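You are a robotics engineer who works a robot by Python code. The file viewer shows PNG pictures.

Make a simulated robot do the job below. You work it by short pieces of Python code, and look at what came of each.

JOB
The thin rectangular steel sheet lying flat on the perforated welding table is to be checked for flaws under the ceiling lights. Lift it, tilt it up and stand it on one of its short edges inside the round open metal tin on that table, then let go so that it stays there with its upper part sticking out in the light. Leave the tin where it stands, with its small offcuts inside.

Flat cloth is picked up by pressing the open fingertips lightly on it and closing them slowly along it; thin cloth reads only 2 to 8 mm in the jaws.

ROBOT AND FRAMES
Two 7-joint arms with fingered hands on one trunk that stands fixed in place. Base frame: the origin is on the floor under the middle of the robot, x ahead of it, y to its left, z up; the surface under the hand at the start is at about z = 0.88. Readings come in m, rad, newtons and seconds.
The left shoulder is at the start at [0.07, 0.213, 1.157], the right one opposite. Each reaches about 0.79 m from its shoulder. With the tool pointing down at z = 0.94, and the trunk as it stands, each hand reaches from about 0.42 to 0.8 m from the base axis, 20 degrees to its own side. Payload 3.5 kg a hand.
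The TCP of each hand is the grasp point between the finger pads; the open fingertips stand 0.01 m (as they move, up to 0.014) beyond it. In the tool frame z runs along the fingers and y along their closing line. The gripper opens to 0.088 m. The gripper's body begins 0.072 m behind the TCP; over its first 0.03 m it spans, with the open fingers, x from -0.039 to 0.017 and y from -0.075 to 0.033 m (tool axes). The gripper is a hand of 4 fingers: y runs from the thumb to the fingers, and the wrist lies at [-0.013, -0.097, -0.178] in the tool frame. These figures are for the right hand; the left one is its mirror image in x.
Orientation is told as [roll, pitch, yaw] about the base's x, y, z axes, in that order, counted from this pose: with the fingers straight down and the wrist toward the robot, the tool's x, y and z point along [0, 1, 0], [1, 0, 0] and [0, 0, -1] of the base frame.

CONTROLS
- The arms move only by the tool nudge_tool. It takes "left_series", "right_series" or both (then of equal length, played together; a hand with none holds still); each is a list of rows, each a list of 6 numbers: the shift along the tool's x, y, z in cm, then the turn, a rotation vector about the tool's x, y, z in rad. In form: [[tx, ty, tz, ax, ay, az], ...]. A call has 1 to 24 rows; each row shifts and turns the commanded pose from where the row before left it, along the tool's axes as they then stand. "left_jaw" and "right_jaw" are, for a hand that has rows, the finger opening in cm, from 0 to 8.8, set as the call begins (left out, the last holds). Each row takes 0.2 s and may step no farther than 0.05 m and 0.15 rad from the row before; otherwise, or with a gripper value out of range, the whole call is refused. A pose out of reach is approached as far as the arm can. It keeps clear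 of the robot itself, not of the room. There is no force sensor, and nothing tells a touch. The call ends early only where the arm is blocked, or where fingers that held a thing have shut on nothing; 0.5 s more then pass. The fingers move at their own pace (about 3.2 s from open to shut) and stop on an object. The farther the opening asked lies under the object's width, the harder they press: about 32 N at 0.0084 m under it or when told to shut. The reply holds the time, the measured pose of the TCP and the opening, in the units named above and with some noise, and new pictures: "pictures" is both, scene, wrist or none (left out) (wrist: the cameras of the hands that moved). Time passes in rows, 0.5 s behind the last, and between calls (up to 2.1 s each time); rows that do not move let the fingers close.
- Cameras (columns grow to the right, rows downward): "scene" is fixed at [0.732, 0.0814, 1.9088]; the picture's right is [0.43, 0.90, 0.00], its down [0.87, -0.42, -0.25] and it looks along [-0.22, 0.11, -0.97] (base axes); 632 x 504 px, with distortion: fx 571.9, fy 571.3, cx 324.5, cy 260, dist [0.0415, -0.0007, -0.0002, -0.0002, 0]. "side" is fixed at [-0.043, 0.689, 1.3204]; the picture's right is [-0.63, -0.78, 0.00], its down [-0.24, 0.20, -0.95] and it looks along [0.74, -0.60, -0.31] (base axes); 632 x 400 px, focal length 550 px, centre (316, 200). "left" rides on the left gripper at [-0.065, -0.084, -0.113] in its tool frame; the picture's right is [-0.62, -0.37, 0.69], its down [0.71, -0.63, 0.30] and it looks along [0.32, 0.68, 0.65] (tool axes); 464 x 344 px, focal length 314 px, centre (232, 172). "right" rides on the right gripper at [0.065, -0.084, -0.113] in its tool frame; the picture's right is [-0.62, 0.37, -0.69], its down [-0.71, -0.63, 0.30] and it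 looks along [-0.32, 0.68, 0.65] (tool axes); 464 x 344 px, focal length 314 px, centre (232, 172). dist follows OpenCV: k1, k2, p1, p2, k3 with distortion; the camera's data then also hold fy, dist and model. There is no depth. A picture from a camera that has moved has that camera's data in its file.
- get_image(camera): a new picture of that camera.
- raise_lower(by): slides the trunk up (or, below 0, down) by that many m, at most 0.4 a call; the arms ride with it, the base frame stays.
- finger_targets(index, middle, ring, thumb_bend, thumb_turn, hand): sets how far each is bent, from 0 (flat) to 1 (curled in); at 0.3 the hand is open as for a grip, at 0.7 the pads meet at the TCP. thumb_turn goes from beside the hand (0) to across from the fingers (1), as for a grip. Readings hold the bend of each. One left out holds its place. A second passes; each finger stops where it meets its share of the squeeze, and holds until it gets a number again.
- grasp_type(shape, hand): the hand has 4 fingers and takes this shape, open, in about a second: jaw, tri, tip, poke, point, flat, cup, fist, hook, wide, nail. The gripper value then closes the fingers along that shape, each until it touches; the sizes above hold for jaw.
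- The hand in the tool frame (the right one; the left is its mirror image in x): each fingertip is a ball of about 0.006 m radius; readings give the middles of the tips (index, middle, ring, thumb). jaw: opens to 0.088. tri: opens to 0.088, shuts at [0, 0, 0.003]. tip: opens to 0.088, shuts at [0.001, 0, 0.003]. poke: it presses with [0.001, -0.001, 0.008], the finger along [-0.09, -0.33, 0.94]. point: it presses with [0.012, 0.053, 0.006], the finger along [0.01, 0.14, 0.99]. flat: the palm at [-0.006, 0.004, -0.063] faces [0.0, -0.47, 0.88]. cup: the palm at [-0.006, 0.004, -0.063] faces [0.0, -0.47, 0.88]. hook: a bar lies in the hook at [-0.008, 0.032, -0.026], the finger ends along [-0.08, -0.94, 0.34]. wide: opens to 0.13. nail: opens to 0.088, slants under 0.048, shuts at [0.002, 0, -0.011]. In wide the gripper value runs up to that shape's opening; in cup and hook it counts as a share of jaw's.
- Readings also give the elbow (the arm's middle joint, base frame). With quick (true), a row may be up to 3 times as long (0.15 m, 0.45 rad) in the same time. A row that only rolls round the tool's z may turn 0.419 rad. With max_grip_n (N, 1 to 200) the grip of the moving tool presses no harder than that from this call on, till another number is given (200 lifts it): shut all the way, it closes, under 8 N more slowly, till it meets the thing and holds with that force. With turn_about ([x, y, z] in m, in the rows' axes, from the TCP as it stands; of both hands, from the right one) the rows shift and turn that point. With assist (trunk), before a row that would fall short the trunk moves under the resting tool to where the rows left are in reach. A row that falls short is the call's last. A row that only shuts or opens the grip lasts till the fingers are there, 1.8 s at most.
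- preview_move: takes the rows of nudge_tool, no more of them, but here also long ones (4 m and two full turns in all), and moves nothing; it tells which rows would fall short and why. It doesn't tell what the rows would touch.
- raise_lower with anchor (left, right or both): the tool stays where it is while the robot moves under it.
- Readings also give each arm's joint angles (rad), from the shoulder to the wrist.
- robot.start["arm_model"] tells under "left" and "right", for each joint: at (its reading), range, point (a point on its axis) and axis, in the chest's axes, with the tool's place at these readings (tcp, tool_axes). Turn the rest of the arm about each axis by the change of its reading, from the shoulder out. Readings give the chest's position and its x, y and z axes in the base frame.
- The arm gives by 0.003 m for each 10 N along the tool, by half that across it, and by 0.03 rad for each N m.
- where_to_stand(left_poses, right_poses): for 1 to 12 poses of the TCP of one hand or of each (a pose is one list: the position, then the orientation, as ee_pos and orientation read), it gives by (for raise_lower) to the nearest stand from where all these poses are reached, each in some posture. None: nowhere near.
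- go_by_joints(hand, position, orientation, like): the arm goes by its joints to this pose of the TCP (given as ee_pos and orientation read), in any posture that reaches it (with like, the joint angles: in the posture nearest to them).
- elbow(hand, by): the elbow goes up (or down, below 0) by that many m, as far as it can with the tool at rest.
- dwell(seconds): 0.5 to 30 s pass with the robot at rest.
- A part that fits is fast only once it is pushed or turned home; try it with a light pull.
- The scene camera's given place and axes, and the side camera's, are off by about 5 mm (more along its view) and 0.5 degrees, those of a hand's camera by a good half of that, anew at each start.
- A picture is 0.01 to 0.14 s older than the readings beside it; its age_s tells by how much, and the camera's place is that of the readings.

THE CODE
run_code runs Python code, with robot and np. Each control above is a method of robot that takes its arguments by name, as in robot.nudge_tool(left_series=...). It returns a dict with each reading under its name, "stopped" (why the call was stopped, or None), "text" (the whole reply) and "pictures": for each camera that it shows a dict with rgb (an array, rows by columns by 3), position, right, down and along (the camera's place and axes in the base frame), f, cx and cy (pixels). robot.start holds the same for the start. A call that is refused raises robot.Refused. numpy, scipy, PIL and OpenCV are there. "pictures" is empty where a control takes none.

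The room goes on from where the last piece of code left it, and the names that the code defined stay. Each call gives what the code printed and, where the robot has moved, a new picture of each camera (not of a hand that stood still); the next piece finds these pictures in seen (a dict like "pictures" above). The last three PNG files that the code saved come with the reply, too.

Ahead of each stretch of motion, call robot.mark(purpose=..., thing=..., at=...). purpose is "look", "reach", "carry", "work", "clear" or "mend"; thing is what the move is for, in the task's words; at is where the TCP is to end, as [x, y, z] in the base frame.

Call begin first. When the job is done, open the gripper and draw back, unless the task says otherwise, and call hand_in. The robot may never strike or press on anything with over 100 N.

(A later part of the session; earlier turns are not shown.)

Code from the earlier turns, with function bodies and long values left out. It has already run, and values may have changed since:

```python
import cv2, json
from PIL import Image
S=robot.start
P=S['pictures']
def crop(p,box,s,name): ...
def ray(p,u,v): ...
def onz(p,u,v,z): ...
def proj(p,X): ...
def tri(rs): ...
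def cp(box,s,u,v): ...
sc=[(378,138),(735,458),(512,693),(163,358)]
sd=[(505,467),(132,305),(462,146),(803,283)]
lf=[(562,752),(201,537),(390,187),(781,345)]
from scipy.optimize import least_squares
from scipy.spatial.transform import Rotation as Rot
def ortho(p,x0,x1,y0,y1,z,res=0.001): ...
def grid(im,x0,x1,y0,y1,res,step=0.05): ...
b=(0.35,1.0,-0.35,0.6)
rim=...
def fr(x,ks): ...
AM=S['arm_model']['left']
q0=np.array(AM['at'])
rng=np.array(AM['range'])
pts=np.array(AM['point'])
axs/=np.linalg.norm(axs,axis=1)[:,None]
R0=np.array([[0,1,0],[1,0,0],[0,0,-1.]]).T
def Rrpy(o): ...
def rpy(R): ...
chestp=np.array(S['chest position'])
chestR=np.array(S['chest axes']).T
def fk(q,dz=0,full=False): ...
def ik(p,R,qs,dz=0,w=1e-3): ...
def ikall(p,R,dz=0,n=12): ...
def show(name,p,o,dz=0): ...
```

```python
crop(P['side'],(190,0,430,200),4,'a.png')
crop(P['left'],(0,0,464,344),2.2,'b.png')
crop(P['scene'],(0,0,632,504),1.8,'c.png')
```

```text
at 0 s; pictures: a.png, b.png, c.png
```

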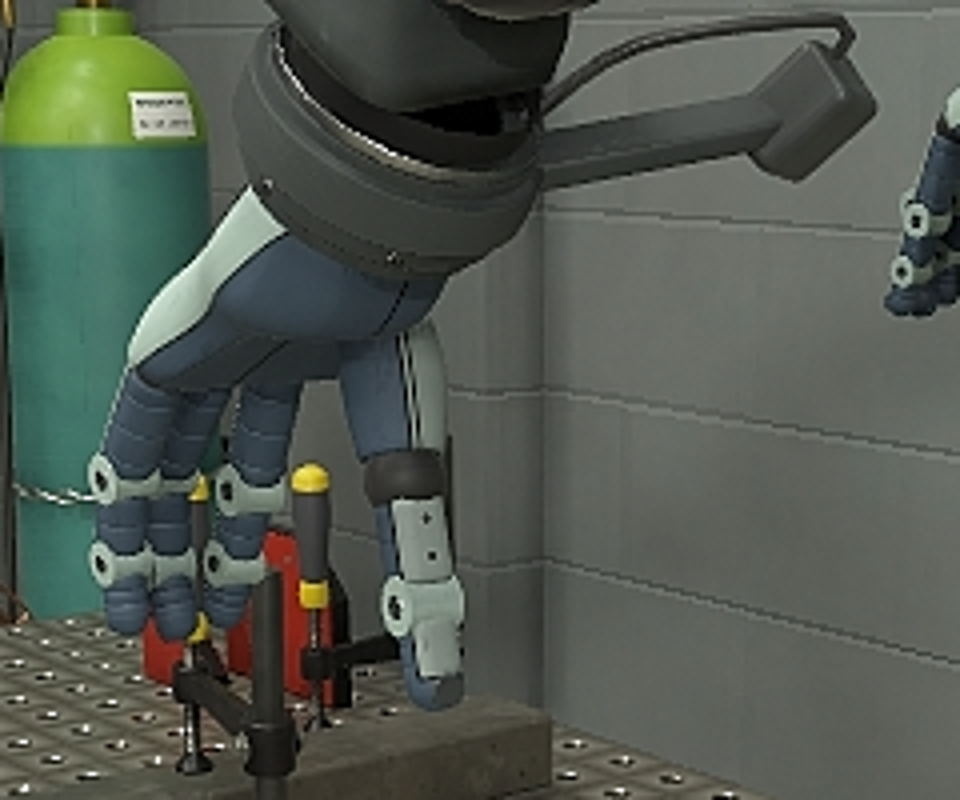

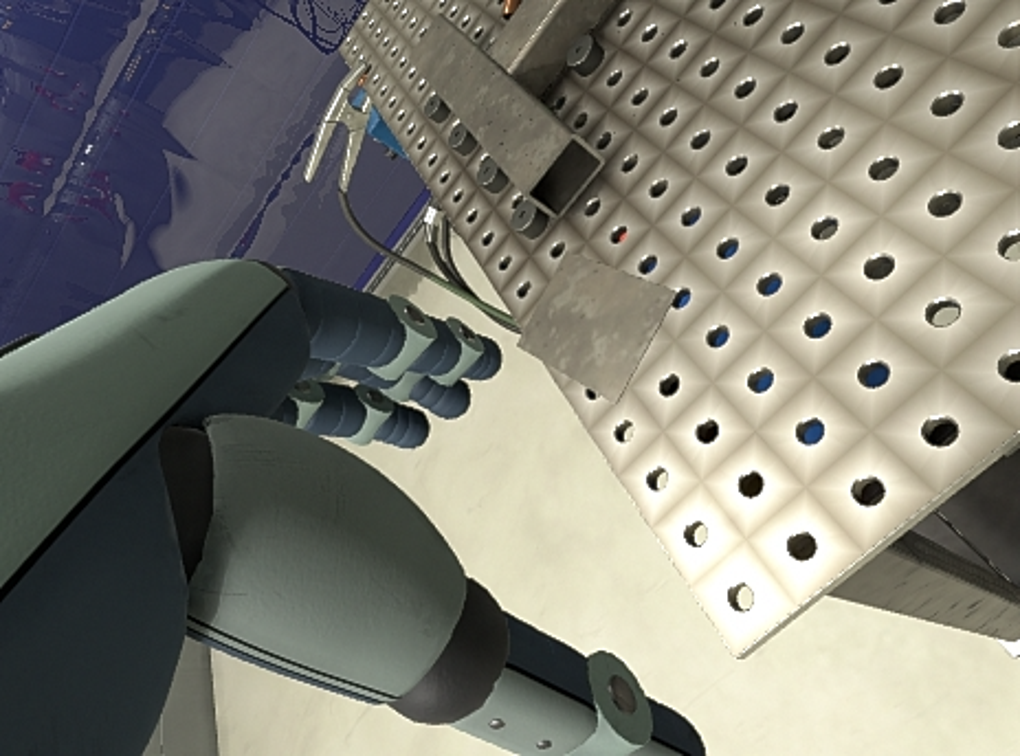

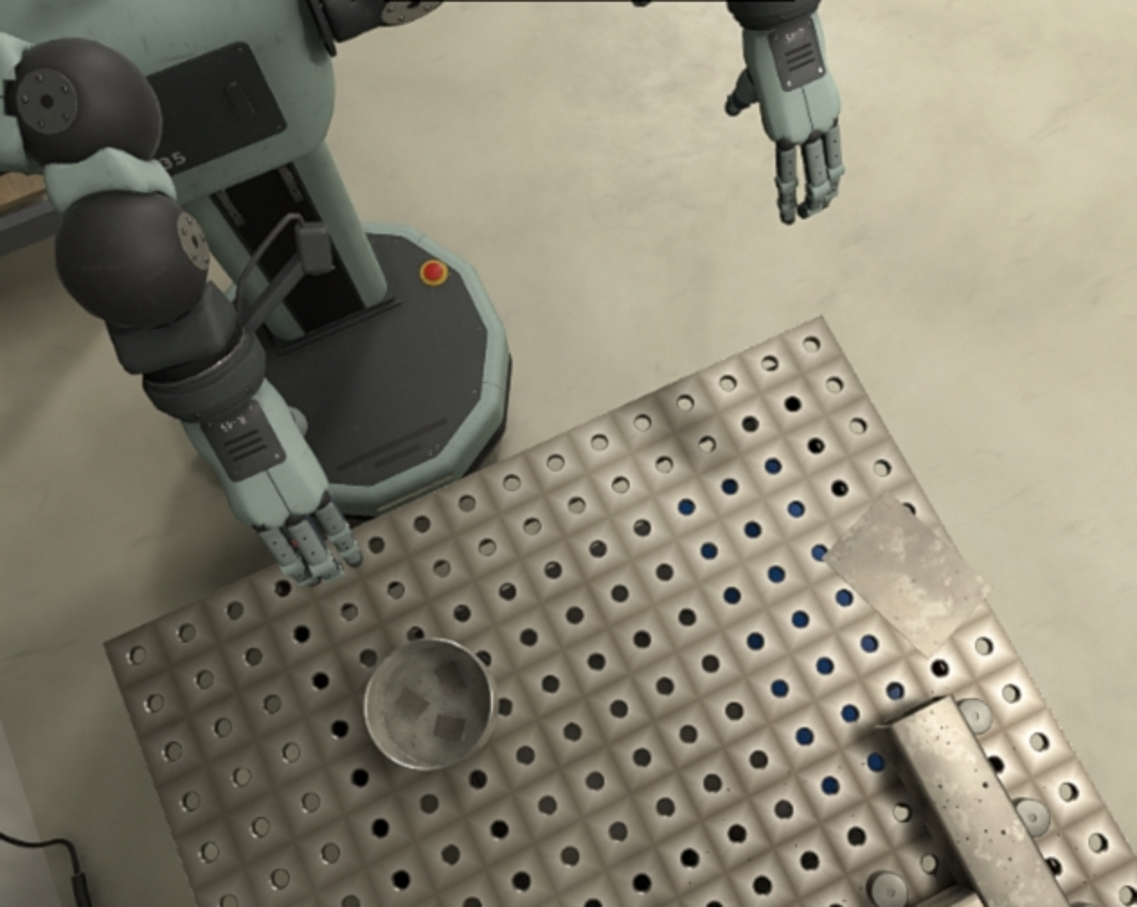

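```python
def Rg(yaw,down=0.0,up=True):
    z=np.array([np.cos(yaw)*np.cos(down),np.sin(yaw)*np.cos(down),-np.sin(down)])
    y=np.array([np.cos(yaw)*np.sin(down),np.sin(yaw)*np.sin(down),np.cos(down)])
    if up: y=-y
    return np.stack([np.cross(y,z),y,z],1)
for name,p,yaw in (('near',[.43,.42,.88],0),('near',[.43,.42,.88],.3),('near back',[.38,.42,.88],0),('near',[.43,.44,.88],-.3),('left',[.56,.51,.88],-.6),('left',[.56,.51,.88],-.9),('left',[.6,.51,.88],-.6),('left',[.54,.52,.88],-1.2)):
  for dz in (0,-.12):
    for e,m,q in ikall(np.array(p),Rg(yaw),dz,8)[:2]: print(name,p,yaw,dz,'e%.4f m%.2f'%(e,m),q,fk(q,dz,True)[2][3])
```

```text
near [0.43, 0.42, 0.88] 0 0 e0.0000 m0.32 [ 0.0162  1.7836  2.1624  2.1887 -0.3636  0.4533  1.5303] [0.0865 0.5069 1.1953]
near [0.43, 0.42, 0.88] 0 0 e0.0000 m0.32 [ 1.0699  1.7474  1.2817  2.1923 -0.1547  0.4405  1.4537] [0.0455 0.5087 1.1606]
near [0.43, 0.42, 0.88] 0 -0.12 e0.0000 m0.14 [1.4592 1.9487 1.5743 2.3772 0.5798 0.3645 1.8015] [-0.0105  0.4983  1.0453]
near [0.43, 0.42, 0.88] 0 -0.12 e0.0000 m0.13 [ 0.0099  2.2935  2.2808  2.3804 -0.3291  0.3544  1.9222] [0.0881 0.4492 1.2151]
near [0.43, 0.42, 0.88] 0.3 0 e0.0000 m0.24 [ 0.2215  1.6339  2.0896  2.2755 -0.2395  0.8819  1.6381] [0.0864 0.5094 1.153 ]
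near [0.43, 0.42, 0.88] 0.3 0 e0.0000 m0.24 [ 1.0327  1.6263  1.3119  2.276  -0.2026  0.88    1.6144] [0.0771 0.5095 1.1438]
near [0.43, 0.42, 0.88] 0.3 -0.12 e0.0000 m0.04 [ 2.2122  0.0233 -1.0347  2.4709 -1.2621  0.7616  2.483 ] [0.3158 0.245  1.2004]
near [0.43, 0.42, 0.88] 0.3 -0.12 e0.0000 m0.04 [1.6704 1.7423 1.4876 2.473  0.9958 0.7542 2.3598] [0.0494 0.509  1.0314]
near back [0.38, 0.42, 0.88] 0 0 e0.0000 m0.25 [ 2.2557  1.0006 -0.7443  2.2629 -1.1466  0.4873  1.5011] [0.1951 0.4723 1.2299]
near back [0.38, 0.42, 0.88] 0 0 e0.0000 m0.23 [-0.1025  1.8763  2.0008  2.2828 -0.678   0.4205  1.4066] [0.0895 0.5027 1.2183]
near back [0.38, 0.42, 0.88] 0 -0.12 e0.0000 m0.02 [ 2.3918  0.4702 -1.1988  2.4924 -1.4461  0.3141  1.7522] [0.2497 0.371  1.2125]
near back [0.38, 0.42, 0.88] 0 -0.12 e0.0000 m0.02 [ 2.5297  0.5198 -1.1684  2.4933 -1.2841  0.3116  1.7507] [0.2199 0.383  1.2284]
near [0.43, 0.44, 0.88] -0.3 0 e0.0000 m0.54 [ 1.8298  1.9149  0.8347  1.9769  0.2639 -0.0412  1.1988] [-0.0007  0.4984  1.1169]
near [0.43, 0.44, 0.88] -0.3 0 e0.0000 m0.53 [ 1.0747  1.7972  1.3344  1.9805 -0.0447 -0.0518  1.324 ] [0.0336 0.5072 1.1686]
near [0.43, 0.44, 0.88] -0.3 -0.12 e0.0000 m0.33 [ 2.6389  0.6315 -1.0256  2.1098 -1.0543 -0.0173  1.8779] [0.1919 0.4075 1.2248]
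near [0.43, 0.44, 0.88] -0.3 -0.12 e0.0000 m0.29 [-0.0008  2.2765  2.1555  2.1429 -0.4911 -0.1135  1.7395] [0.0871 0.4536 1.2092]
left [0.56, 0.51, 0.88] -0.6 0 e0.0000 m0.98 [ 1.5343  1.254   0.8535  1.018  -0.115  -0.7684  1.45  ] [0.1829 0.487  1.1329]
left [0.56, 0.51, 0.88] -0.6 0 e0.0000 m0.87 [ 1.6399  1.1447  0.4154  0.9368 -0.5939 -0.7132  1.8302] [0.2051 0.4772 1.1388]
left [0.56, 0.51, 0.88] -0.6 -0.12 e0.0000 m0.87 [ 2.0096  1.3767  0.9375  1.1638  0.5969 -0.7392  1.1314] [0.1506 0.4984 1.0544]
left [0.56, 0.51, 0.88] -0.6 -0.12 e0.0000 m0.56 [ 2.408   1.1325 -0.0986  1.1997 -0.3916 -0.7728  1.8169] [0.1746 0.4818 1.1079]
left [0.56, 0.51, 0.88] -0.9 0 e0.0007 m0.16 [ 1.1689  0.8991  1.2024  0.196   0.0004 -1.4324  1.2135] [0.2554 0.4276 1.0664]
left [0.56, 0.51, 0.88] -0.9 0 e0.0007 m0.16 [ 1.1689  0.8991  1.2024  0.1959  0.0006 -1.4324  1.2133] [0.2554 0.4276 1.0664]
left [0.56, 0.51, 0.88] -0.9 -0.12 e0.0000 m0.73 [ 1.8924  1.141   0.6205  0.7654  0.0116 -1.274   1.3637] [0.2096 0.4746 1.0574]
left [0.56, 0.51, 0.88] -0.9 -0.12 e0.0000 m0.73 [ 1.8888  1.1406  0.59    0.7625 -0.091  -1.2744  1.4461] [0.2093 0.4749 1.0563]
left [0.6, 0.51, 0.88] -0.6 0 e0.0000 m0.73 [ 1.3789  1.1008  1.0177  0.7643 -0.1053 -0.8609  1.495 ] [0.2208 0.4653 1.1115]
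left [0.6, 0.51, 0.88] -0.6 0 e0.0000 m0.67 [ 1.4033  1.0558  0.7888  0.7011 -0.4261 -0.8474  1.772 ] [0.2285 0.4601 1.1088]
left [0.6, 0.51, 0.88] -0.6 -0.12 e0.0000 m0.96 [ 1.9483  1.2114  0.816   0.9957  0.3445 -0.8415  1.3237] [0.1932 0.4822 1.0631]
left [0.6, 0.51, 0.88] -0.6 -0.12 e0.0000 m0.86 [ 2.1095  1.0915  0.2166  0.9913 -0.371  -0.839   1.8671] [0.2071 0.4723 1.0844]
left [0.54, 0.52, 0.88] -1.2 0 e0.0373 m0.16 [ 1.2141  0.9162  1.0667  0.1956  0.0004 -1.609   1.0427] [0.2533 0.432  1.0732]
left [0.54, 0.52, 0.88] -1.2 -0.12 e0.0184 m0.16 [ 1.5209  0.947   0.8709  0.1956  0.0004 -1.7733  1.1796] [0.2602 0.44   1.0079]
at 0 s; pictures: none, as the robot has not moved
```

```python
from scipy.ndimage import map_coordinates, gaussian_filter
def holes(p,z=.88,x0=.477,y0=.472,imax=9,jmax=16,sr=0.008):
    g=p['rgb'].astype(float).mean(2);H,W=g.shape;out=[]
    th=np.linspace(0,2*np.pi,32,endpoint=False);c=np.stack([np.cos(th),np.sin(th),0*th],1)
    for i in range(imax):
        for j in range(jmax):
            C=np.array([x0+.05*i,y0-.05*j,z])
            if (C-p['position'])@p['along']<.05: continue
            uv=proj(p,C)[0]
            if not(12<uv[0]<W-12 and 12<uv[1]<H-12): continue
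            def score(offs):
                Q=C+np.c_[offs,np.zeros(len(offs))]
                a=proj(p,(Q[:,None]+.0066*c).reshape(-1,3));b=proj(p,(Q[:,None]+.0098*c).reshape(-1,3))
                A=map_coordinates(g,a.T[::-1],order=1,mode='nearest').reshape(-1,32);B=map_coordinates(g,b.T[::-1],order=1,mode='nearest').reshape(-1,32)
                return (np.sqrt(np.abs(B-A)/(B.mean(1)[:,None]+5))).mean(1)-2.0*B.std(1)/(B.mean(1)+5)
            o=np.stack(np.meshgrid(*[np.arange(-sr,sr+1e-6,.001)]*2),-1).reshape(-1,2);b0=o[score(o).argmax()]
            o=b0+np.stack(np.meshgrid(*[np.arange(-.001,.0011,.0002)]*2),-1).reshape(-1,2);s=score(o);b1=o[s.argmax()]
            if s.max()>0.3: out.append((i,j,*proj(p,C+np.r_[b1,0])[0],s.max()))
    return np.array(out)
HO={k:holes(P[k]) for k in P}
print({k:len(v) for k,v in HO.items()})
def adj(p,d):
    q=dict(p);R=Rot.from_rotvec(d[3:6]).as_matrix()
    q['position']=p['position']+d[:3]
    for a in('right','down','along'): q[a]=R@p[a]
    return q
ks=['scene','side','left','right']
def gridpt(t,i,j):
    c,s=np.cos(t[3]),np.sin(t[3]);a=.05*i;b=-.05*j
    return np.stack([t[0]+c*a-s*b,t[1]+s*a+c*b,t[2]+0*a],-1)
mask={k:np.ones(len(HO[k]),bool) for k in ks}
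def fb(x,ret=False):
    r=[];E={}
    for n,k in enumerate(ks):
        d=x[4+6*n:10+6*n];h=HO[k];e=proj(adj(P[k],d),gridpt(x,h[:,0],h[:,1]))-h[:,2:4];E[k]=e
        f=1 if n<2 else .65
        r+= [e[mask[k]].ravel()/.7,d[:3]/(.004*f),d[3:]/(.006*f)]
    return E if ret else np.concatenate(r)
x=np.r_[.477,.472,.88,0,np.zeros(24)]
s=least_squares(fb,x,loss='soft_l1',x_scale=.003)
for it in range(2):
    E=fb(s.x,True)
    for k in ks: mask[k]=np.linalg.norm(E[k],axis=1)<.9
    s=least_squares(fb,s.x,x_scale=.003)
x=s.x;E=fb(x,True);sd_=np.sqrt(np.diag(np.linalg.inv(s.jac.T@s.jac)))
print('table',x[:4],sd_[:4])
for n,k in enumerate(ks): print(k,x[4+6*n:10+6*n],mask[k].sum(),E[k][mask[k]].std())
TB=x[:4].copy();D={k:x[4+6*n:10+6*n] for n,k in enumerate(ks)}
PA={k:adj(P[k],D[k]) for k in ks}
CS=[]
for a,b,c in zip(sc,sd,lf):
    A=cp((430,250),6,*a);B=cp((50,270),6,*b);C=cp((210,90),8,*c)
    r=tri([ray(PA['scene'],*A),ray(PA['side'],*B),ray(PA['left'],*C)]);print(r);CS.append(r[0])
CS=np.array(CS);print([np.linalg.norm(CS[i]-CS[i-1]) for i in range(4)],CS.mean(0))
def fr(x,ks):
    return [(np.hypot(*(onz(PA[k],*q,x[2])[:2]-x[:2]))-x[3])*(0.5 if k=='side' else 1) for k in ks for q in rim[k]]
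s=least_squares(fr,[.65,-.03,.96,.06],args=(['scene','side','right'],)); print('tin',s.x,np.std(s.fun));TIN=s.x
b=(0.58,0.72,-0.10,0.04)
Image.fromarray(np.hstack([grid(ortho(PA[k],*b,TB[2]+.003,.00025),*b,0.00025,.02) for k in('scene','right')])).save('a.png')
```

```text
{'scene': 107, 'right': 55, 'left': 46, 'side': 65}
table [0.473  0.4747 0.8823 0.0011] [0.0018 0.0017 0.0017 0.0022]
scene [-0.0049  0.003  -0.0005  0.0019  0.0003  0.0015] 100 0.17212987360958615
side [0.0001 0.0005 0.006  0.002  0.0024 0.0027] 65 0.1123230002049476
left [ 0.0046 -0.0002 -0.0034 -0.004   0.004   0.0028] 46 0.16601704559549854
right [-0.0026 -0.0013  0.001  -0.0004  0.0002 -0.0025] 54 0.23357163035018513
(array([0.6463, 0.4665, 0.883 ]), [0.0002, 0.0004, 0.0004])
(array([0.7775, 0.5125, 0.8837]), [0.0004, 0.0005, 0.0007])
(array([0.8081, 0.4162, 0.8851]), [0.0015, 0.0014, 0.0004])
(array([0.6782, 0.374 , 0.8844]), [0.0001, 0.0002, 0.0002])
[np.float64(0.09785576251567991), np.float64(0.13904356085103875), np.float64(0.10110493095883194), np.float64(0.13657411025643554)] [0.7275 0.4423 0.884 ]
tin [ 0.6443 -0.0301  0.9569  0.0569] 0.000584200265744365
at 0 s; pictures: a.png
```

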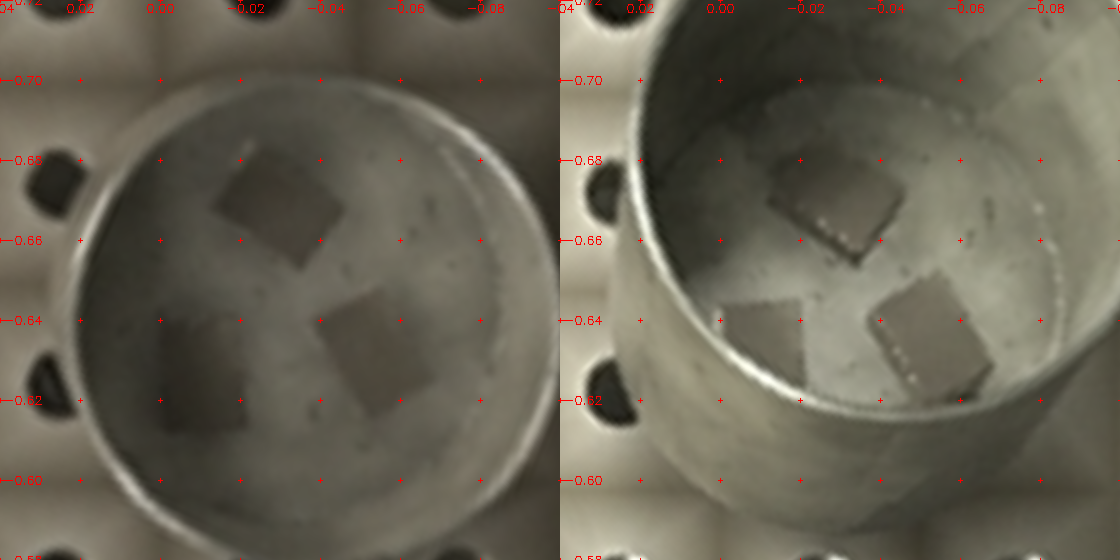

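```python
from scipy.spatial.transform import Slerp
from scipy.interpolate import PchipInterpolator
def rows_from(p,R,poses):
    rows=[]
    for p2,R2 in poses:
        rows.append([*(100*R.T@(np.array(p2)-p)),*Rot.from_matrix(R.T@R2).as_rotvec()]);p,R=np.array(p2),R2
    return [[float(a) for a in r] for r in rows]
cmd={h:(np.array(S[h+'_ee_pos']),Rrpy(S[h+'_orientation'])) for h in('left','right')}
yaw0=.334;ax0=np.array([np.cos(yaw0),np.sin(yaw0),0])
edge0=np.array([.6623,.4203,.884])
pp=edge0+.047*ax0
yaw1=-.2;ax1=np.array([np.cos(yaw1),np.sin(yaw1),0])
edge1=np.array([.448-.043,.425,.884])
pe=edge1+.047*ax1
Z=np.array([0,0,1.])
Ra=Rrpy([0,0,yaw1]);Rb=Rg(yaw1)
axis=(ax1-Z)/np.sqrt(2)
def Rroll(s): return Rot.from_rotvec(-axis*np.pi*s).as_matrix()@Ra
print(np.abs(Rroll(1)-Rb).max(), 'camera at mid',Rroll(.5)@np.array([-.065,-.084,-.113]))
pg=edge1+.02*ax1
poses=[(pp+.04*Z,Rrpy([0,0,yaw0])),(pp+.005*Z,Rrpy([0,0,yaw0])),(pe+.005*Z,Ra),(pe+.04*Z,Ra),(pe+.06*Z-.04*ax1,Rroll(.33)),(pe+.05*Z-.07*ax1,Rroll(.66)),(edge1-.025*ax1,Rb),(pg,Rb),(pg+.06*Z,Rb)]
Rt=Rrpy([0,0,-.6])
sl=Slerp([0,1],Rot.from_matrix([Rb,Rt]))
poses+=[(np.array([.53,.28,1.06]),sl(.5).as_matrix()),(np.array([.62,.1,1.11]),Rt),(np.array([.644,-.03,1.10]),Rt),(np.array([.644,-.03,1.0]),Rt)]
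print(pp,pe,pg)
r=robot.preview_move(left_series=rows_from(*cmd['left'],poses));print(r['text'])
```

```text
3.3306690738754696e-16 camera at mid [-0.0474  0.0305  0.1445]
[0.7067 0.4357 0.884 ] [0.4511 0.4157 0.884 ] [0.4246 0.421  0.884 ]
left hand would fall short: row 10, 11, 12, 13 (row 10: joint 7 at its end (1 is at the shoulder); short by 0.091 m and 0.611 rad; another posture of the arm reaches the last pose; with assist the robot looks for a place from which the rows are in reach)
left fingertips at the last pose, as now bent (base frame): [[0.68, -0.063, 1.0], [0.689, -0.052, 0.999], [0.697, -0.041, 1.002], [0.601, -0.003, 1.001]]
at 0 s; pictures: scene, side
```

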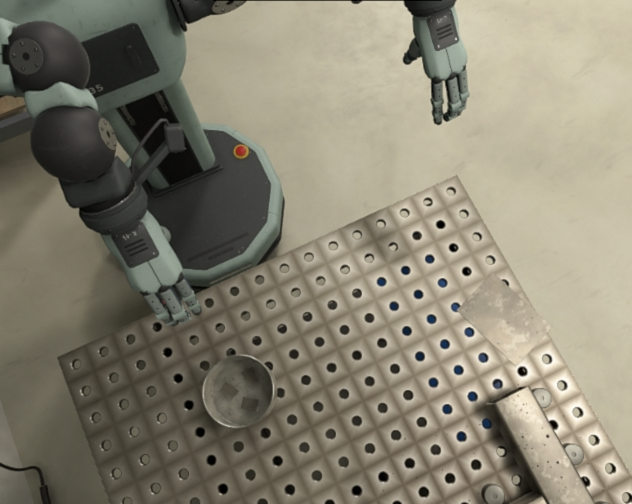

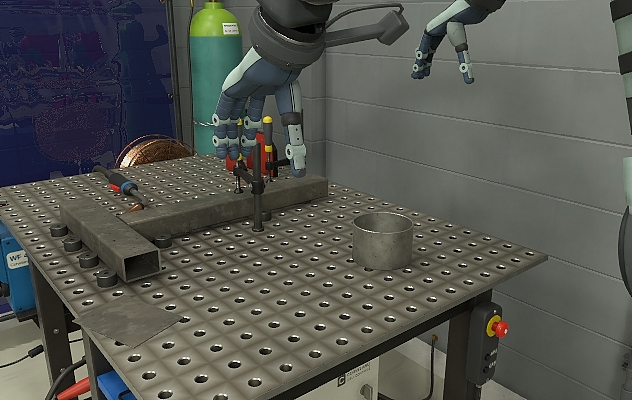

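```python
Rz=lambda a:Rot.from_euler('z',a).as_matrix()
poses=poses[:9]+[(np.array([.48,.34,1.02]),Rz(-.1)@Rroll(.7)),(np.array([.55,.23,1.08]),Rz(-.25)@Rroll(.35)),(np.array([.62,.1,1.11]),Rt),(np.array([.644,-.03,1.10]),Rt),(np.array([.644,-.03,1.0]),Rt)]
r=robot.preview_move(left_series=rows_from(*cmd['left'],poses));print(r['text'])
rr=[[0]*6 for _ in poses];rr[8]=[-25,-5,0,0,0,0]
r=robot.preview_move(left_series=rows_from(*cmd['left'],poses),right_series=rr);print(r['text'])
```

```text
left hand would fall short: row 13, 14 (row 13: the arm would meet the robot's body; short by 0.02 m and 0.0 rad; another posture of the arm reaches the last pose; with assist the robot looks for a place from which the rows are in reach)
left fingertips at the last pose, as now bent (base frame): [[0.68, -0.063, 1.0], [0.689, -0.052, 0.999], [0.697, -0.041, 1.002], [0.601, -0.003, 1.001]]
every row is in reach
left fingertips at the last pose, as now bent (base frame): [[0.68, -0.063, 1.0], [0.689, -0.052, 0.999], [0.697, -0.041, 1.002], [0.601, -0.003, 1.001]]
right fingertips at the last pose, as now bent (base frame): [[0.511, -0.255, 1.24], [0.512, -0.269, 1.239], [0.512, -0.283, 1.242], [0.412, -0.26, 1.24]]
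at 0 s; pictures: scene, side
```

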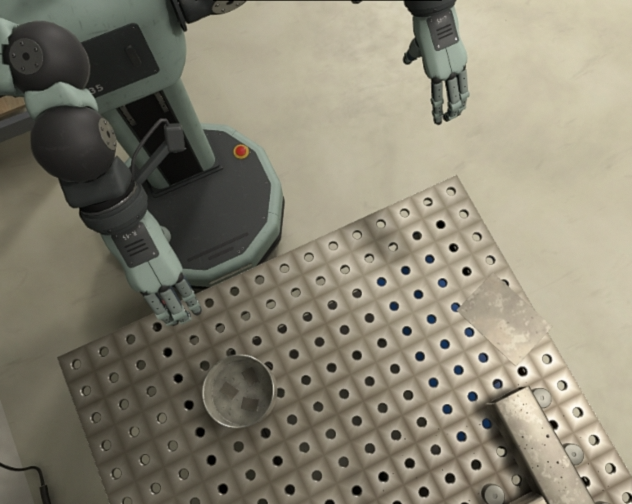

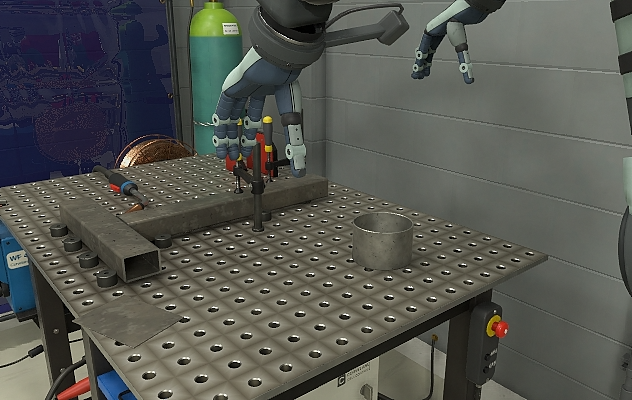

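```python
def ease(n,a=.25):
    t=np.arange(1,n+1)/n;v=1/(1-a)
    return np.where(t<a,v*t*t/(2*a),np.where(t>1-a,1-v*(1-t)**2/(2*a),v*(t-a/2)))
def bez(ps,s):
    ps=[np.array(p,float) for p in ps]
    while len(ps)>1: ps=[a+(b-a)*s for a,b in zip(ps,ps[1:])]
    return ps[0]
def slerp(A,B,s): return A@Rot.from_rotvec(s*Rot.from_matrix(A.T@B).as_rotvec()).as_matrix()
def go(poses,right=None,**kw):
    global last
    rows=rows_from(*cmd['left'],poses)
    if right is not None: kw['right_series']=rows_from(*cmd['right'],right)
    last=robot.nudge_tool(left_series=rows,**kw)
    cmd['left']=(np.array(poses[-1][0]),poses[-1][1])
    if right is not None: cmd['right']=(np.array(right[-1][0]),right[-1][1])
    print(last['text']);print('stopped',last['stopped'],'cmd',cmd['left'][0],'err',np.array(last['left_ee_pos'])-cmd['left'][0],Rot.from_matrix(Rrpy(last['left_orientation'])@cmd['left'][1].T).as_rotvec())
    return last
def steps(poses,h='left'):
    r=np.array(rows_from(*cmd[h],poses));return np.linalg.norm(r[:,:3],axis=1).max(),np.linalg.norm(r[:,3:],axis=1).max()
p0,Rs=cmd['left'];tgt=pp+.03*Z
poses=[(bez([p0,[.62,.425,1.08],tgt+[-.005,0,.08],tgt],s),slerp(Rs,Rrpy([0,0,yaw0]),s)) for s in ease(15)]
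print(steps(poses))
robot.mark(purpose='reach',thing='steel sheet',at=tgt.tolist())
r=go(poses,left_jaw=2.8)
```

```text
(np.float64(5.152927203519267), np.float64(0.02968945913375946))
Traceback (most recent call last):
  File "code11", line 25, in <module>
    r=go(poses,left_jaw=2.8)
  File "code11", line 14, in go
    last=robot.nudge_tool(left_series=rows,**kw)
Refused: row 4 steps farther than a row can; nothing moved
at 0 s; pictures: scene, side
```

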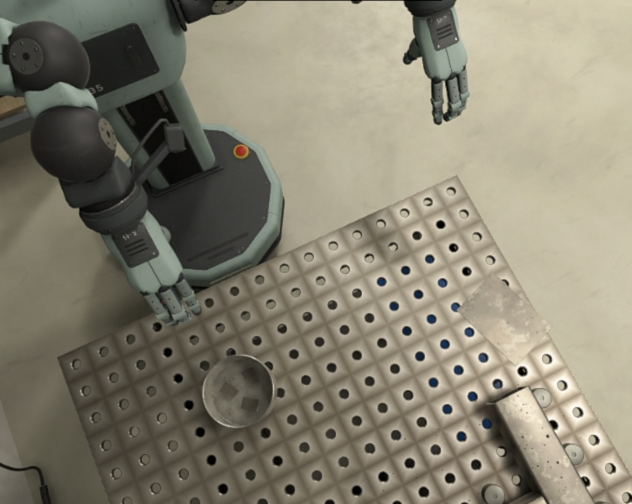

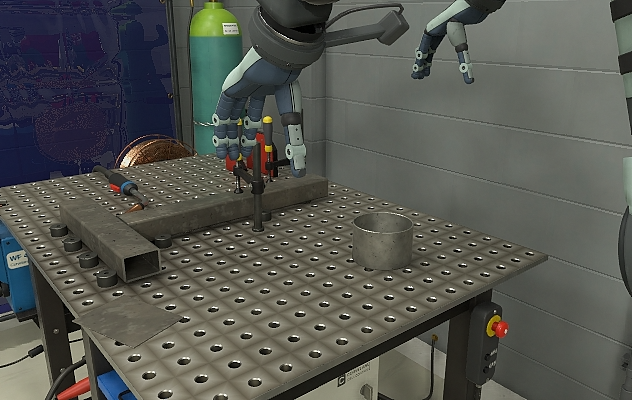

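```python
poses=[(bez([p0,[.60,.422,1.08],tgt+[-.005,0,.08],tgt],s),slerp(Rs,Rrpy([0,0,yaw0]),s)) for s in ease(17)]
print(steps(poses))
robot.mark(purpose='reach',thing='steel sheet',at=tgt.tolist())
r=go(poses,left_jaw=2.8)
```

```text
(np.float64(4.514381294200447), np.float64(0.026196581588611306))
time_s: 3.9
left_ee_pos: [0.708, 0.4362, 0.9159]
left_orientation: [-0.007, 0.001, 0.334]
left_finger_gap: 0.0261
left_shape: jaw
left_bend: [0.57, 0.57, 0.57, 0.58, 1.0]
left_fingertips: [[-0.0048, 0.0198, 0.0028], [0.0087, 0.0205, 0.0031], [0.0227, 0.0209, 0.0002], [-0.0001, -0.021, 0.0036]]
left_joint angles: [1.721, 0.288, -0.529, 0.51, -0.45, -0.464, 0.499]
left_elbow: [0.3504, 0.309, 1.1734]
right_ee_pos: [0.5135, -0.0091, 1.2413]
right_orientation: [-0.001, 0.001, 0.001]
right_finger_gap: 0.0875
right_shape: jaw
right_bend: [0.3, 0.3, 0.3, 0.3, 0.97]
right_fingertips: [[0.0053, 0.0488, 0.0018], [-0.0091, 0.0504, 0.0027], [-0.0234, 0.0495, -0.0001], [0.0005, -0.0499, 0.0009]]
right_joint angles: [2.669, 0.014, 1.073, 1.304, 1.216, -0.559, -0.297]
right_elbow: [0.2163, -0.195, 1.4155]
left joints allow a turn about the tool's z of: [0.175, -0.524]
trunk travel left (down, up): [-0.72, 0.12]
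chest position: [0.0053, 0.0015, 1.1561]
chest axes: [[1.0, 0.0, -0.0037], [0.0, 1.0, -0.0014], [0.0037, 0.0014, 1.0]]
stopped None cmd [0.7067 0.4357 0.914 ] err [0.0013 0.0005 0.0019] [-0.0069 -0.0014  0.    ]
at 4 s; pictures: scene, left, side
```

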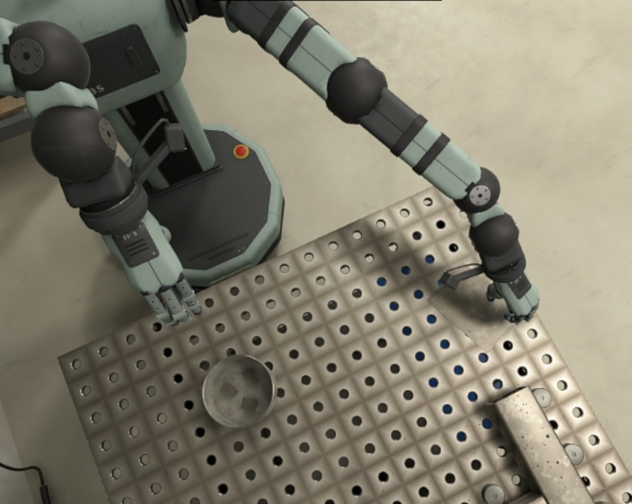

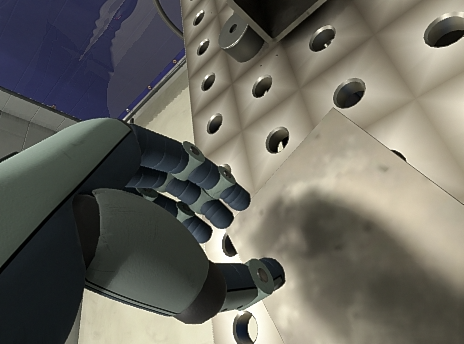

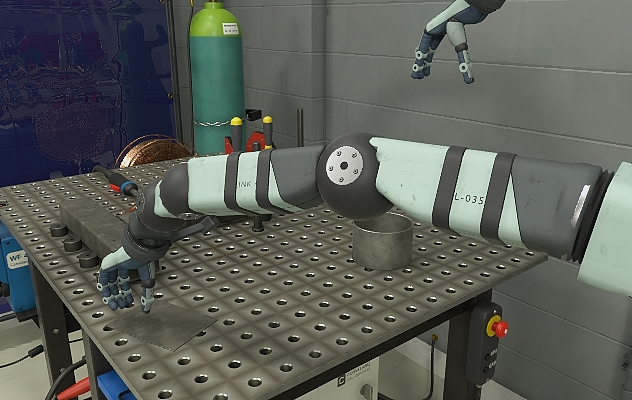

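```python
Q=dict(seen)
crop(Q['scene'],(410,240,560,390),6,'a.png')
crop(Q['side'],(80,265,240,365),6,'b.png')
crop(Q['left'],(0,0,464,344),2.2,'c.png')
print({k:v for k,v in Q['left'].items() if k!='rgb'})
```

```text
{'position': array([0.6501, 0.3478, 1.0296]), 'right': array([-0.1422, -0.7102, -0.6895]), 'down': array([-0.8291,  0.466 , -0.309 ]), 'along': array([ 0.5407,  0.5278, -0.6551]), 'f': 313.5, 'cx': 232.0, 'cy': 172.0, 'age_s': 0.047}
at 4 s; pictures: a.png, b.png, c.png
```

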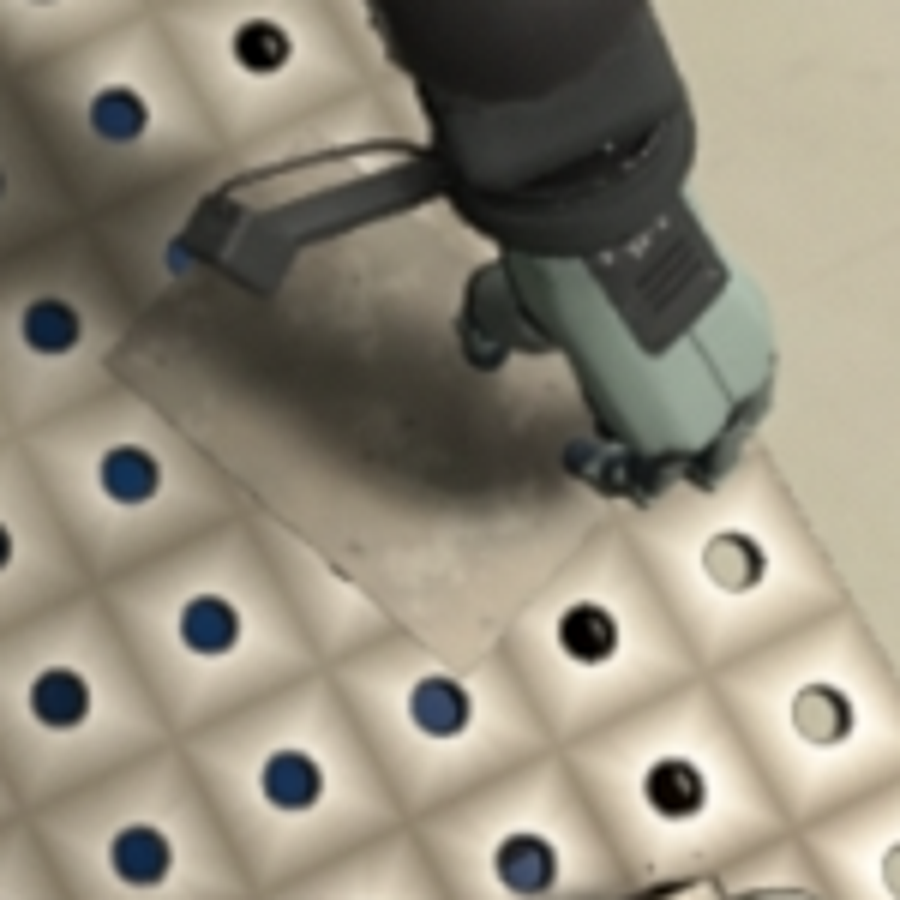

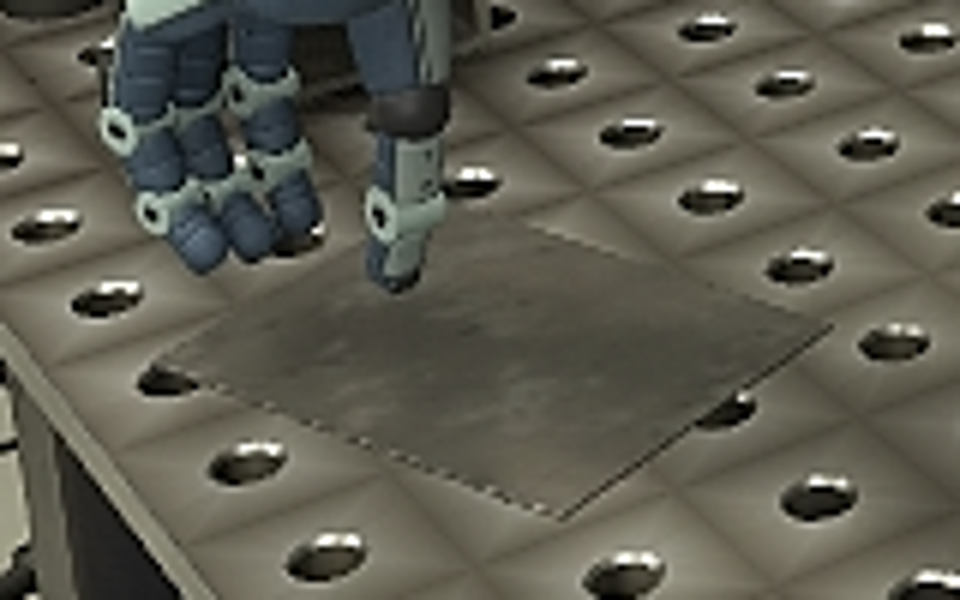

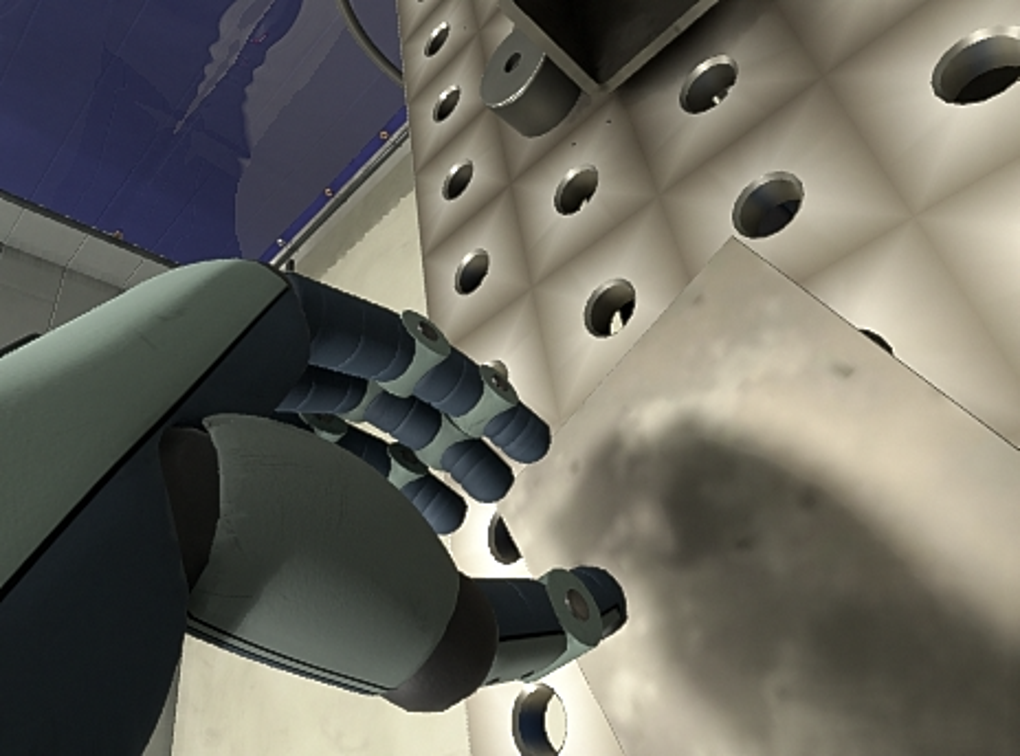

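```python
def adjc(p,d):
    M=np.stack([p['right'],p['down'],p['along']],1);return adj(p,np.r_[M@d[:3],M@d[3:]])
obs=[(k,P[k],HO[k][mask[k]]) for k in ks]
h=holes(Q['left'],z=.882,x0=.473,y0=.4747,sr=.006);print(h)
def bundle(obs,extra=None):
    def f(x,ret=False):
        r=[];E=[]
        for n,k in enumerate(ks):
            d=x[4+6*n:10+6*n];ff=1 if n<2 else .65;r+=[d[:3]/(np.array([.003,.003,.005])*ff),d[3:]/(.006*ff)]
        for m,(k,p,h) in enumerate(obs):
            n=ks.index(k);d=x[4+6*n:10+6*n];dn=x[28+6*m:34+6*m]
            e=proj(adjc(p,d+dn),gridpt(x,h[:,0],h[:,1]))-h[:,2:4];E.append(e)
            sg=1e-5 if n<2 else 1
            r+=[e.ravel()/.5,dn[:3]/(.0006*sg),dn[3:]/(.002*sg)]
        if extra: r.append(extra(x))
        return E if ret else np.concatenate(r)
    s=least_squares(f,np.r_[TB,np.zeros(24+6*len(obs))],x_scale=.003)
    print('table',s.x[:4],np.sqrt(np.diag(np.linalg.inv(s.jac.T@s.jac)))[:4],[round(e.std(),2) for e in f(s.x,True)])
    return s.x,f(s.x,True)
good=[(6,0),(6,1),(6,2),(7,0),(7,1),(7,2),(8,0),(6,3)]
h=np.array([a for a in h if (a[0],a[1]) in good]);obs.append(('left',Q['left'],h))
x,E=bundle(obs);print(E[-1])
TB=x[:4].copy();D={k:x[4+6*n:10+6*n] for n,k in enumerate(ks)};print(D)
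A=lambda pics,k:adjc(pics[k],D[k])
zt=TB[2]+.0015
for q in [(563,517),(148,364),(834,323)]: print('side',onz(A(Q,'side'),*cp((80,265),6,*q),zt))
for q in [(103,362),(462,678)]: print('scene',onz(A(Q,'scene'),*cp((410,240),6,*q),zt))
for q in [(733,237),(494,502),(1019,450),(625,755)]: print('left',onz(A(Q,'left'),*cp((0,0),2.2,*q),zt))
```

```text
[[  5.       0.     229.6521 244.3865   0.378 ]
 [  6.       1.     276.5408 139.5808   0.6243]
 [  6.       2.     348.3564  92.6168   0.7083]
 [  7.       0.     213.9407 123.3147   0.5126]
 [  7.       1.     261.5654  85.8265   0.4829]
 [  7.       2.     321.5821  37.824    0.4883]
 [  8.       0.     207.6824  81.3235   0.4926]]
table [0.4743 0.4754 0.881  0.0009] [0.0014 0.0013 0.0015 0.0019] [np.float64(0.17), np.float64(0.11), np.float64(0.15), np.float64(0.23), np.float64(0.1)]
[[ 0.1171  0.027 ]
 [ 0.1257 -0.0365]
 [-0.0608  0.1752]
 [-0.1256 -0.1492]
 [-0.027   0.0585]
 [-0.0556  0.086 ]]
{'scene': array([ 0.0011, -0.0052,  0.0031,  0.0003,  0.0018, -0.0018]), 'side': array([-0.0017, -0.0048, -0.0014, -0.0034, -0.0026, -0.0007]), 'left': array([ 0.0003, -0.0011,  0.0073, -0.0025,  0.0046, -0.0035]), 'right': array([-0.0004,  0.0013, -0.0006, -0.0016,  0.0008,  0.0012])}
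side [0.6032 0.4271 0.8825]
side [0.7325 0.4794 0.8825]
side [0.6409 0.334  0.8825]
scene [0.641  0.3342 0.8825]
scene [0.7698 0.3849 0.8825]
left [0.7709 0.386  0.8825]
left [0.7354 0.4789 0.8825]
left [0.6964 0.3566 0.8825]
left [0.6643 0.4509 0.8825]
at 4 s; pictures: none, as the robot has not moved
```

```python
def tips(r):
    return np.array(r['left_ee_pos'])+np.array(r['left_fingertips'])@Rrpy(r['left_orientation']).T
def overlay(p,box,s,name,balls=(),lines=(),rad=.0065):
    im=Image.fromarray(p['rgb']).crop(box);im=np.array(im.resize((int(im.width*s),int(im.height*s)),Image.BICUBIC))
    T=lambda X:(proj(p,X)+.5-np.array(box[:2]))*s
    for b in balls:
        u=T(b)[0];d=(b-p['position'])@p['along'];cv2.circle(im,tuple(int(a) for a in u),int(rad*p['f']/d*s),(255,60,60),1)
    for l in lines: cv2.polylines(im,[T(np.array(l)).round().astype(np.int32)],False,(0,255,0),1)
    Image.fromarray(im).save(name)
overlay(A(Q,'left'),(170,160,310,310),6,'a.png',tips(last))
overlay(A(Q,'side'),(90,270,170,330),12,'b.png',tips(last))
overlay(A(Q,'scene'),(475,275,545,335),12,'c.png',tips(last))
```

```text
at 4 s; pictures: a.png, b.png, c.png
```

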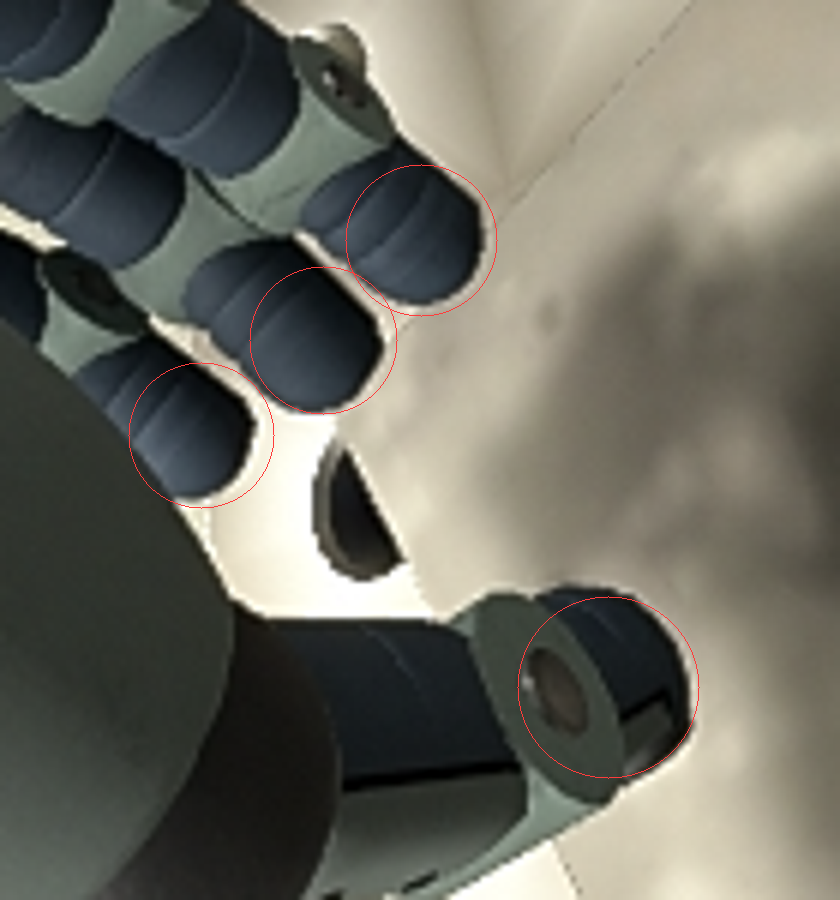

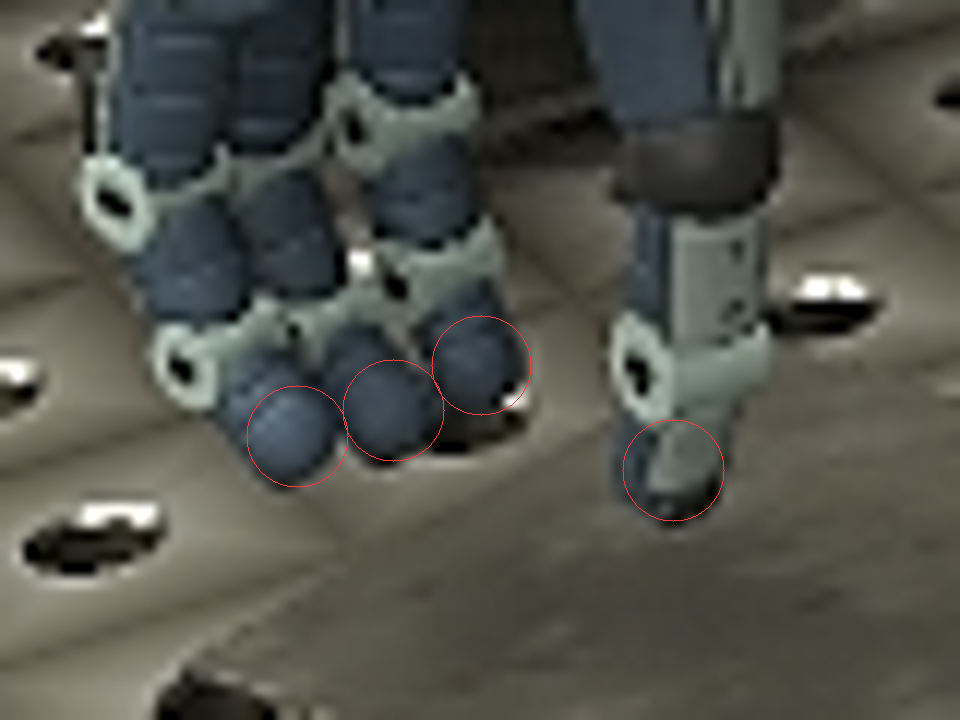

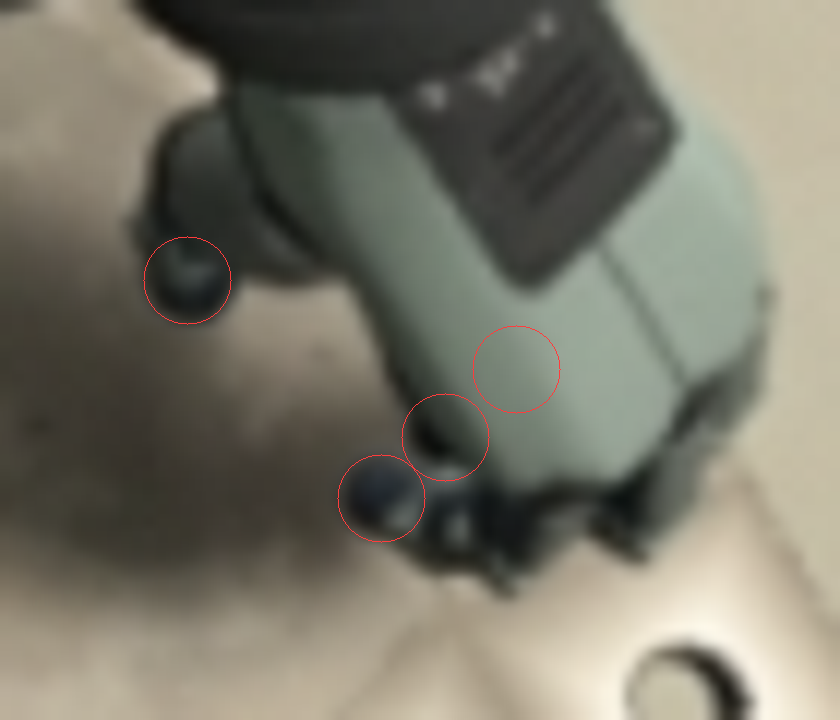

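```python
def sync(): cmd['left']=(np.array(last['left_ee_pos']),Rrpy(last['left_orientation']))
sync()
yaw0=.379;c0=np.array([.6869,.4064,0]);ax0=np.array([np.cos(yaw0),np.sin(yaw0),0])
p0,Rs=cmd['left'];tgt=c0+.889*Z;Rp=Rrpy([0,0,yaw0])
poses=[(bez([p0,c0+.914*Z,c0+.908*Z,c0+.897*Z],s),slerp(Rs,Rp,s)) for s in (.08,.25,.5,.75,1)]+[(c0+z*Z,Rp) for z in(.893,.8905,.889)]
print(steps(poses))
robot.mark(purpose='reach',thing='steel sheet',at=tgt.tolist())
r=go(poses)
```

```text
(np.float64(1.3135490466776014), np.float64(0.011387154380396405))
time_s: 5.8
left_ee_pos: [0.6858, 0.4054, 0.8919]
left_orientation: [0.005, -0.006, 0.374]
left_finger_gap: 0.0261
left_shape: jaw
left_bend: [0.57, 0.57, 0.57, 0.59, 1.0]
left_fingertips: [[-0.0048, 0.0198, 0.0028], [0.0087, 0.0205, 0.0031], [0.0227, 0.0209, 0.0002], [0.0001, -0.0203, 0.0031]]
left_joint angles: [1.822, 0.11, -0.609, 0.906, -0.389, -0.234, 0.529]
left_elbow: [0.358, 0.2606, 1.2092]
right_ee_pos: [0.5117, -0.01, 1.2405]
right_orientation: [-0.001, 0.001, 0.001]
right_finger_gap: 0.0875
right_shape: jaw
right_bend: [0.3, 0.3, 0.3, 0.3, 0.97]
right_fingertips: [[0.0053, 0.0488, 0.0018], [-0.0091, 0.0504, 0.0027], [-0.0234, 0.0495, -0.0001], [0.0005, -0.0499, 0.0009]]
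right_joint angles: [2.667, 0.012, 1.073, 1.302, 1.216, -0.559, -0.295]
right_elbow: [0.2148, -0.1869, 1.4146]
left joints allow a turn about the tool's z of: [0.524, -0.873]
trunk travel left (down, up): [-0.72, 0.12]
chest position: [0.0032, 0.001, 1.1563]
chest axes: [[1.0, 0.0, -0.0026], [0.0, 1.0, -0.0005], [0.0026, 0.0005, 1.0]]
stopped None cmd [0.6869 0.4064 0.889 ] err [-0.0011 -0.001   0.0029] [ 0.0069 -0.0037 -0.005 ]
at 6 s; pictures: scene, left, side
```

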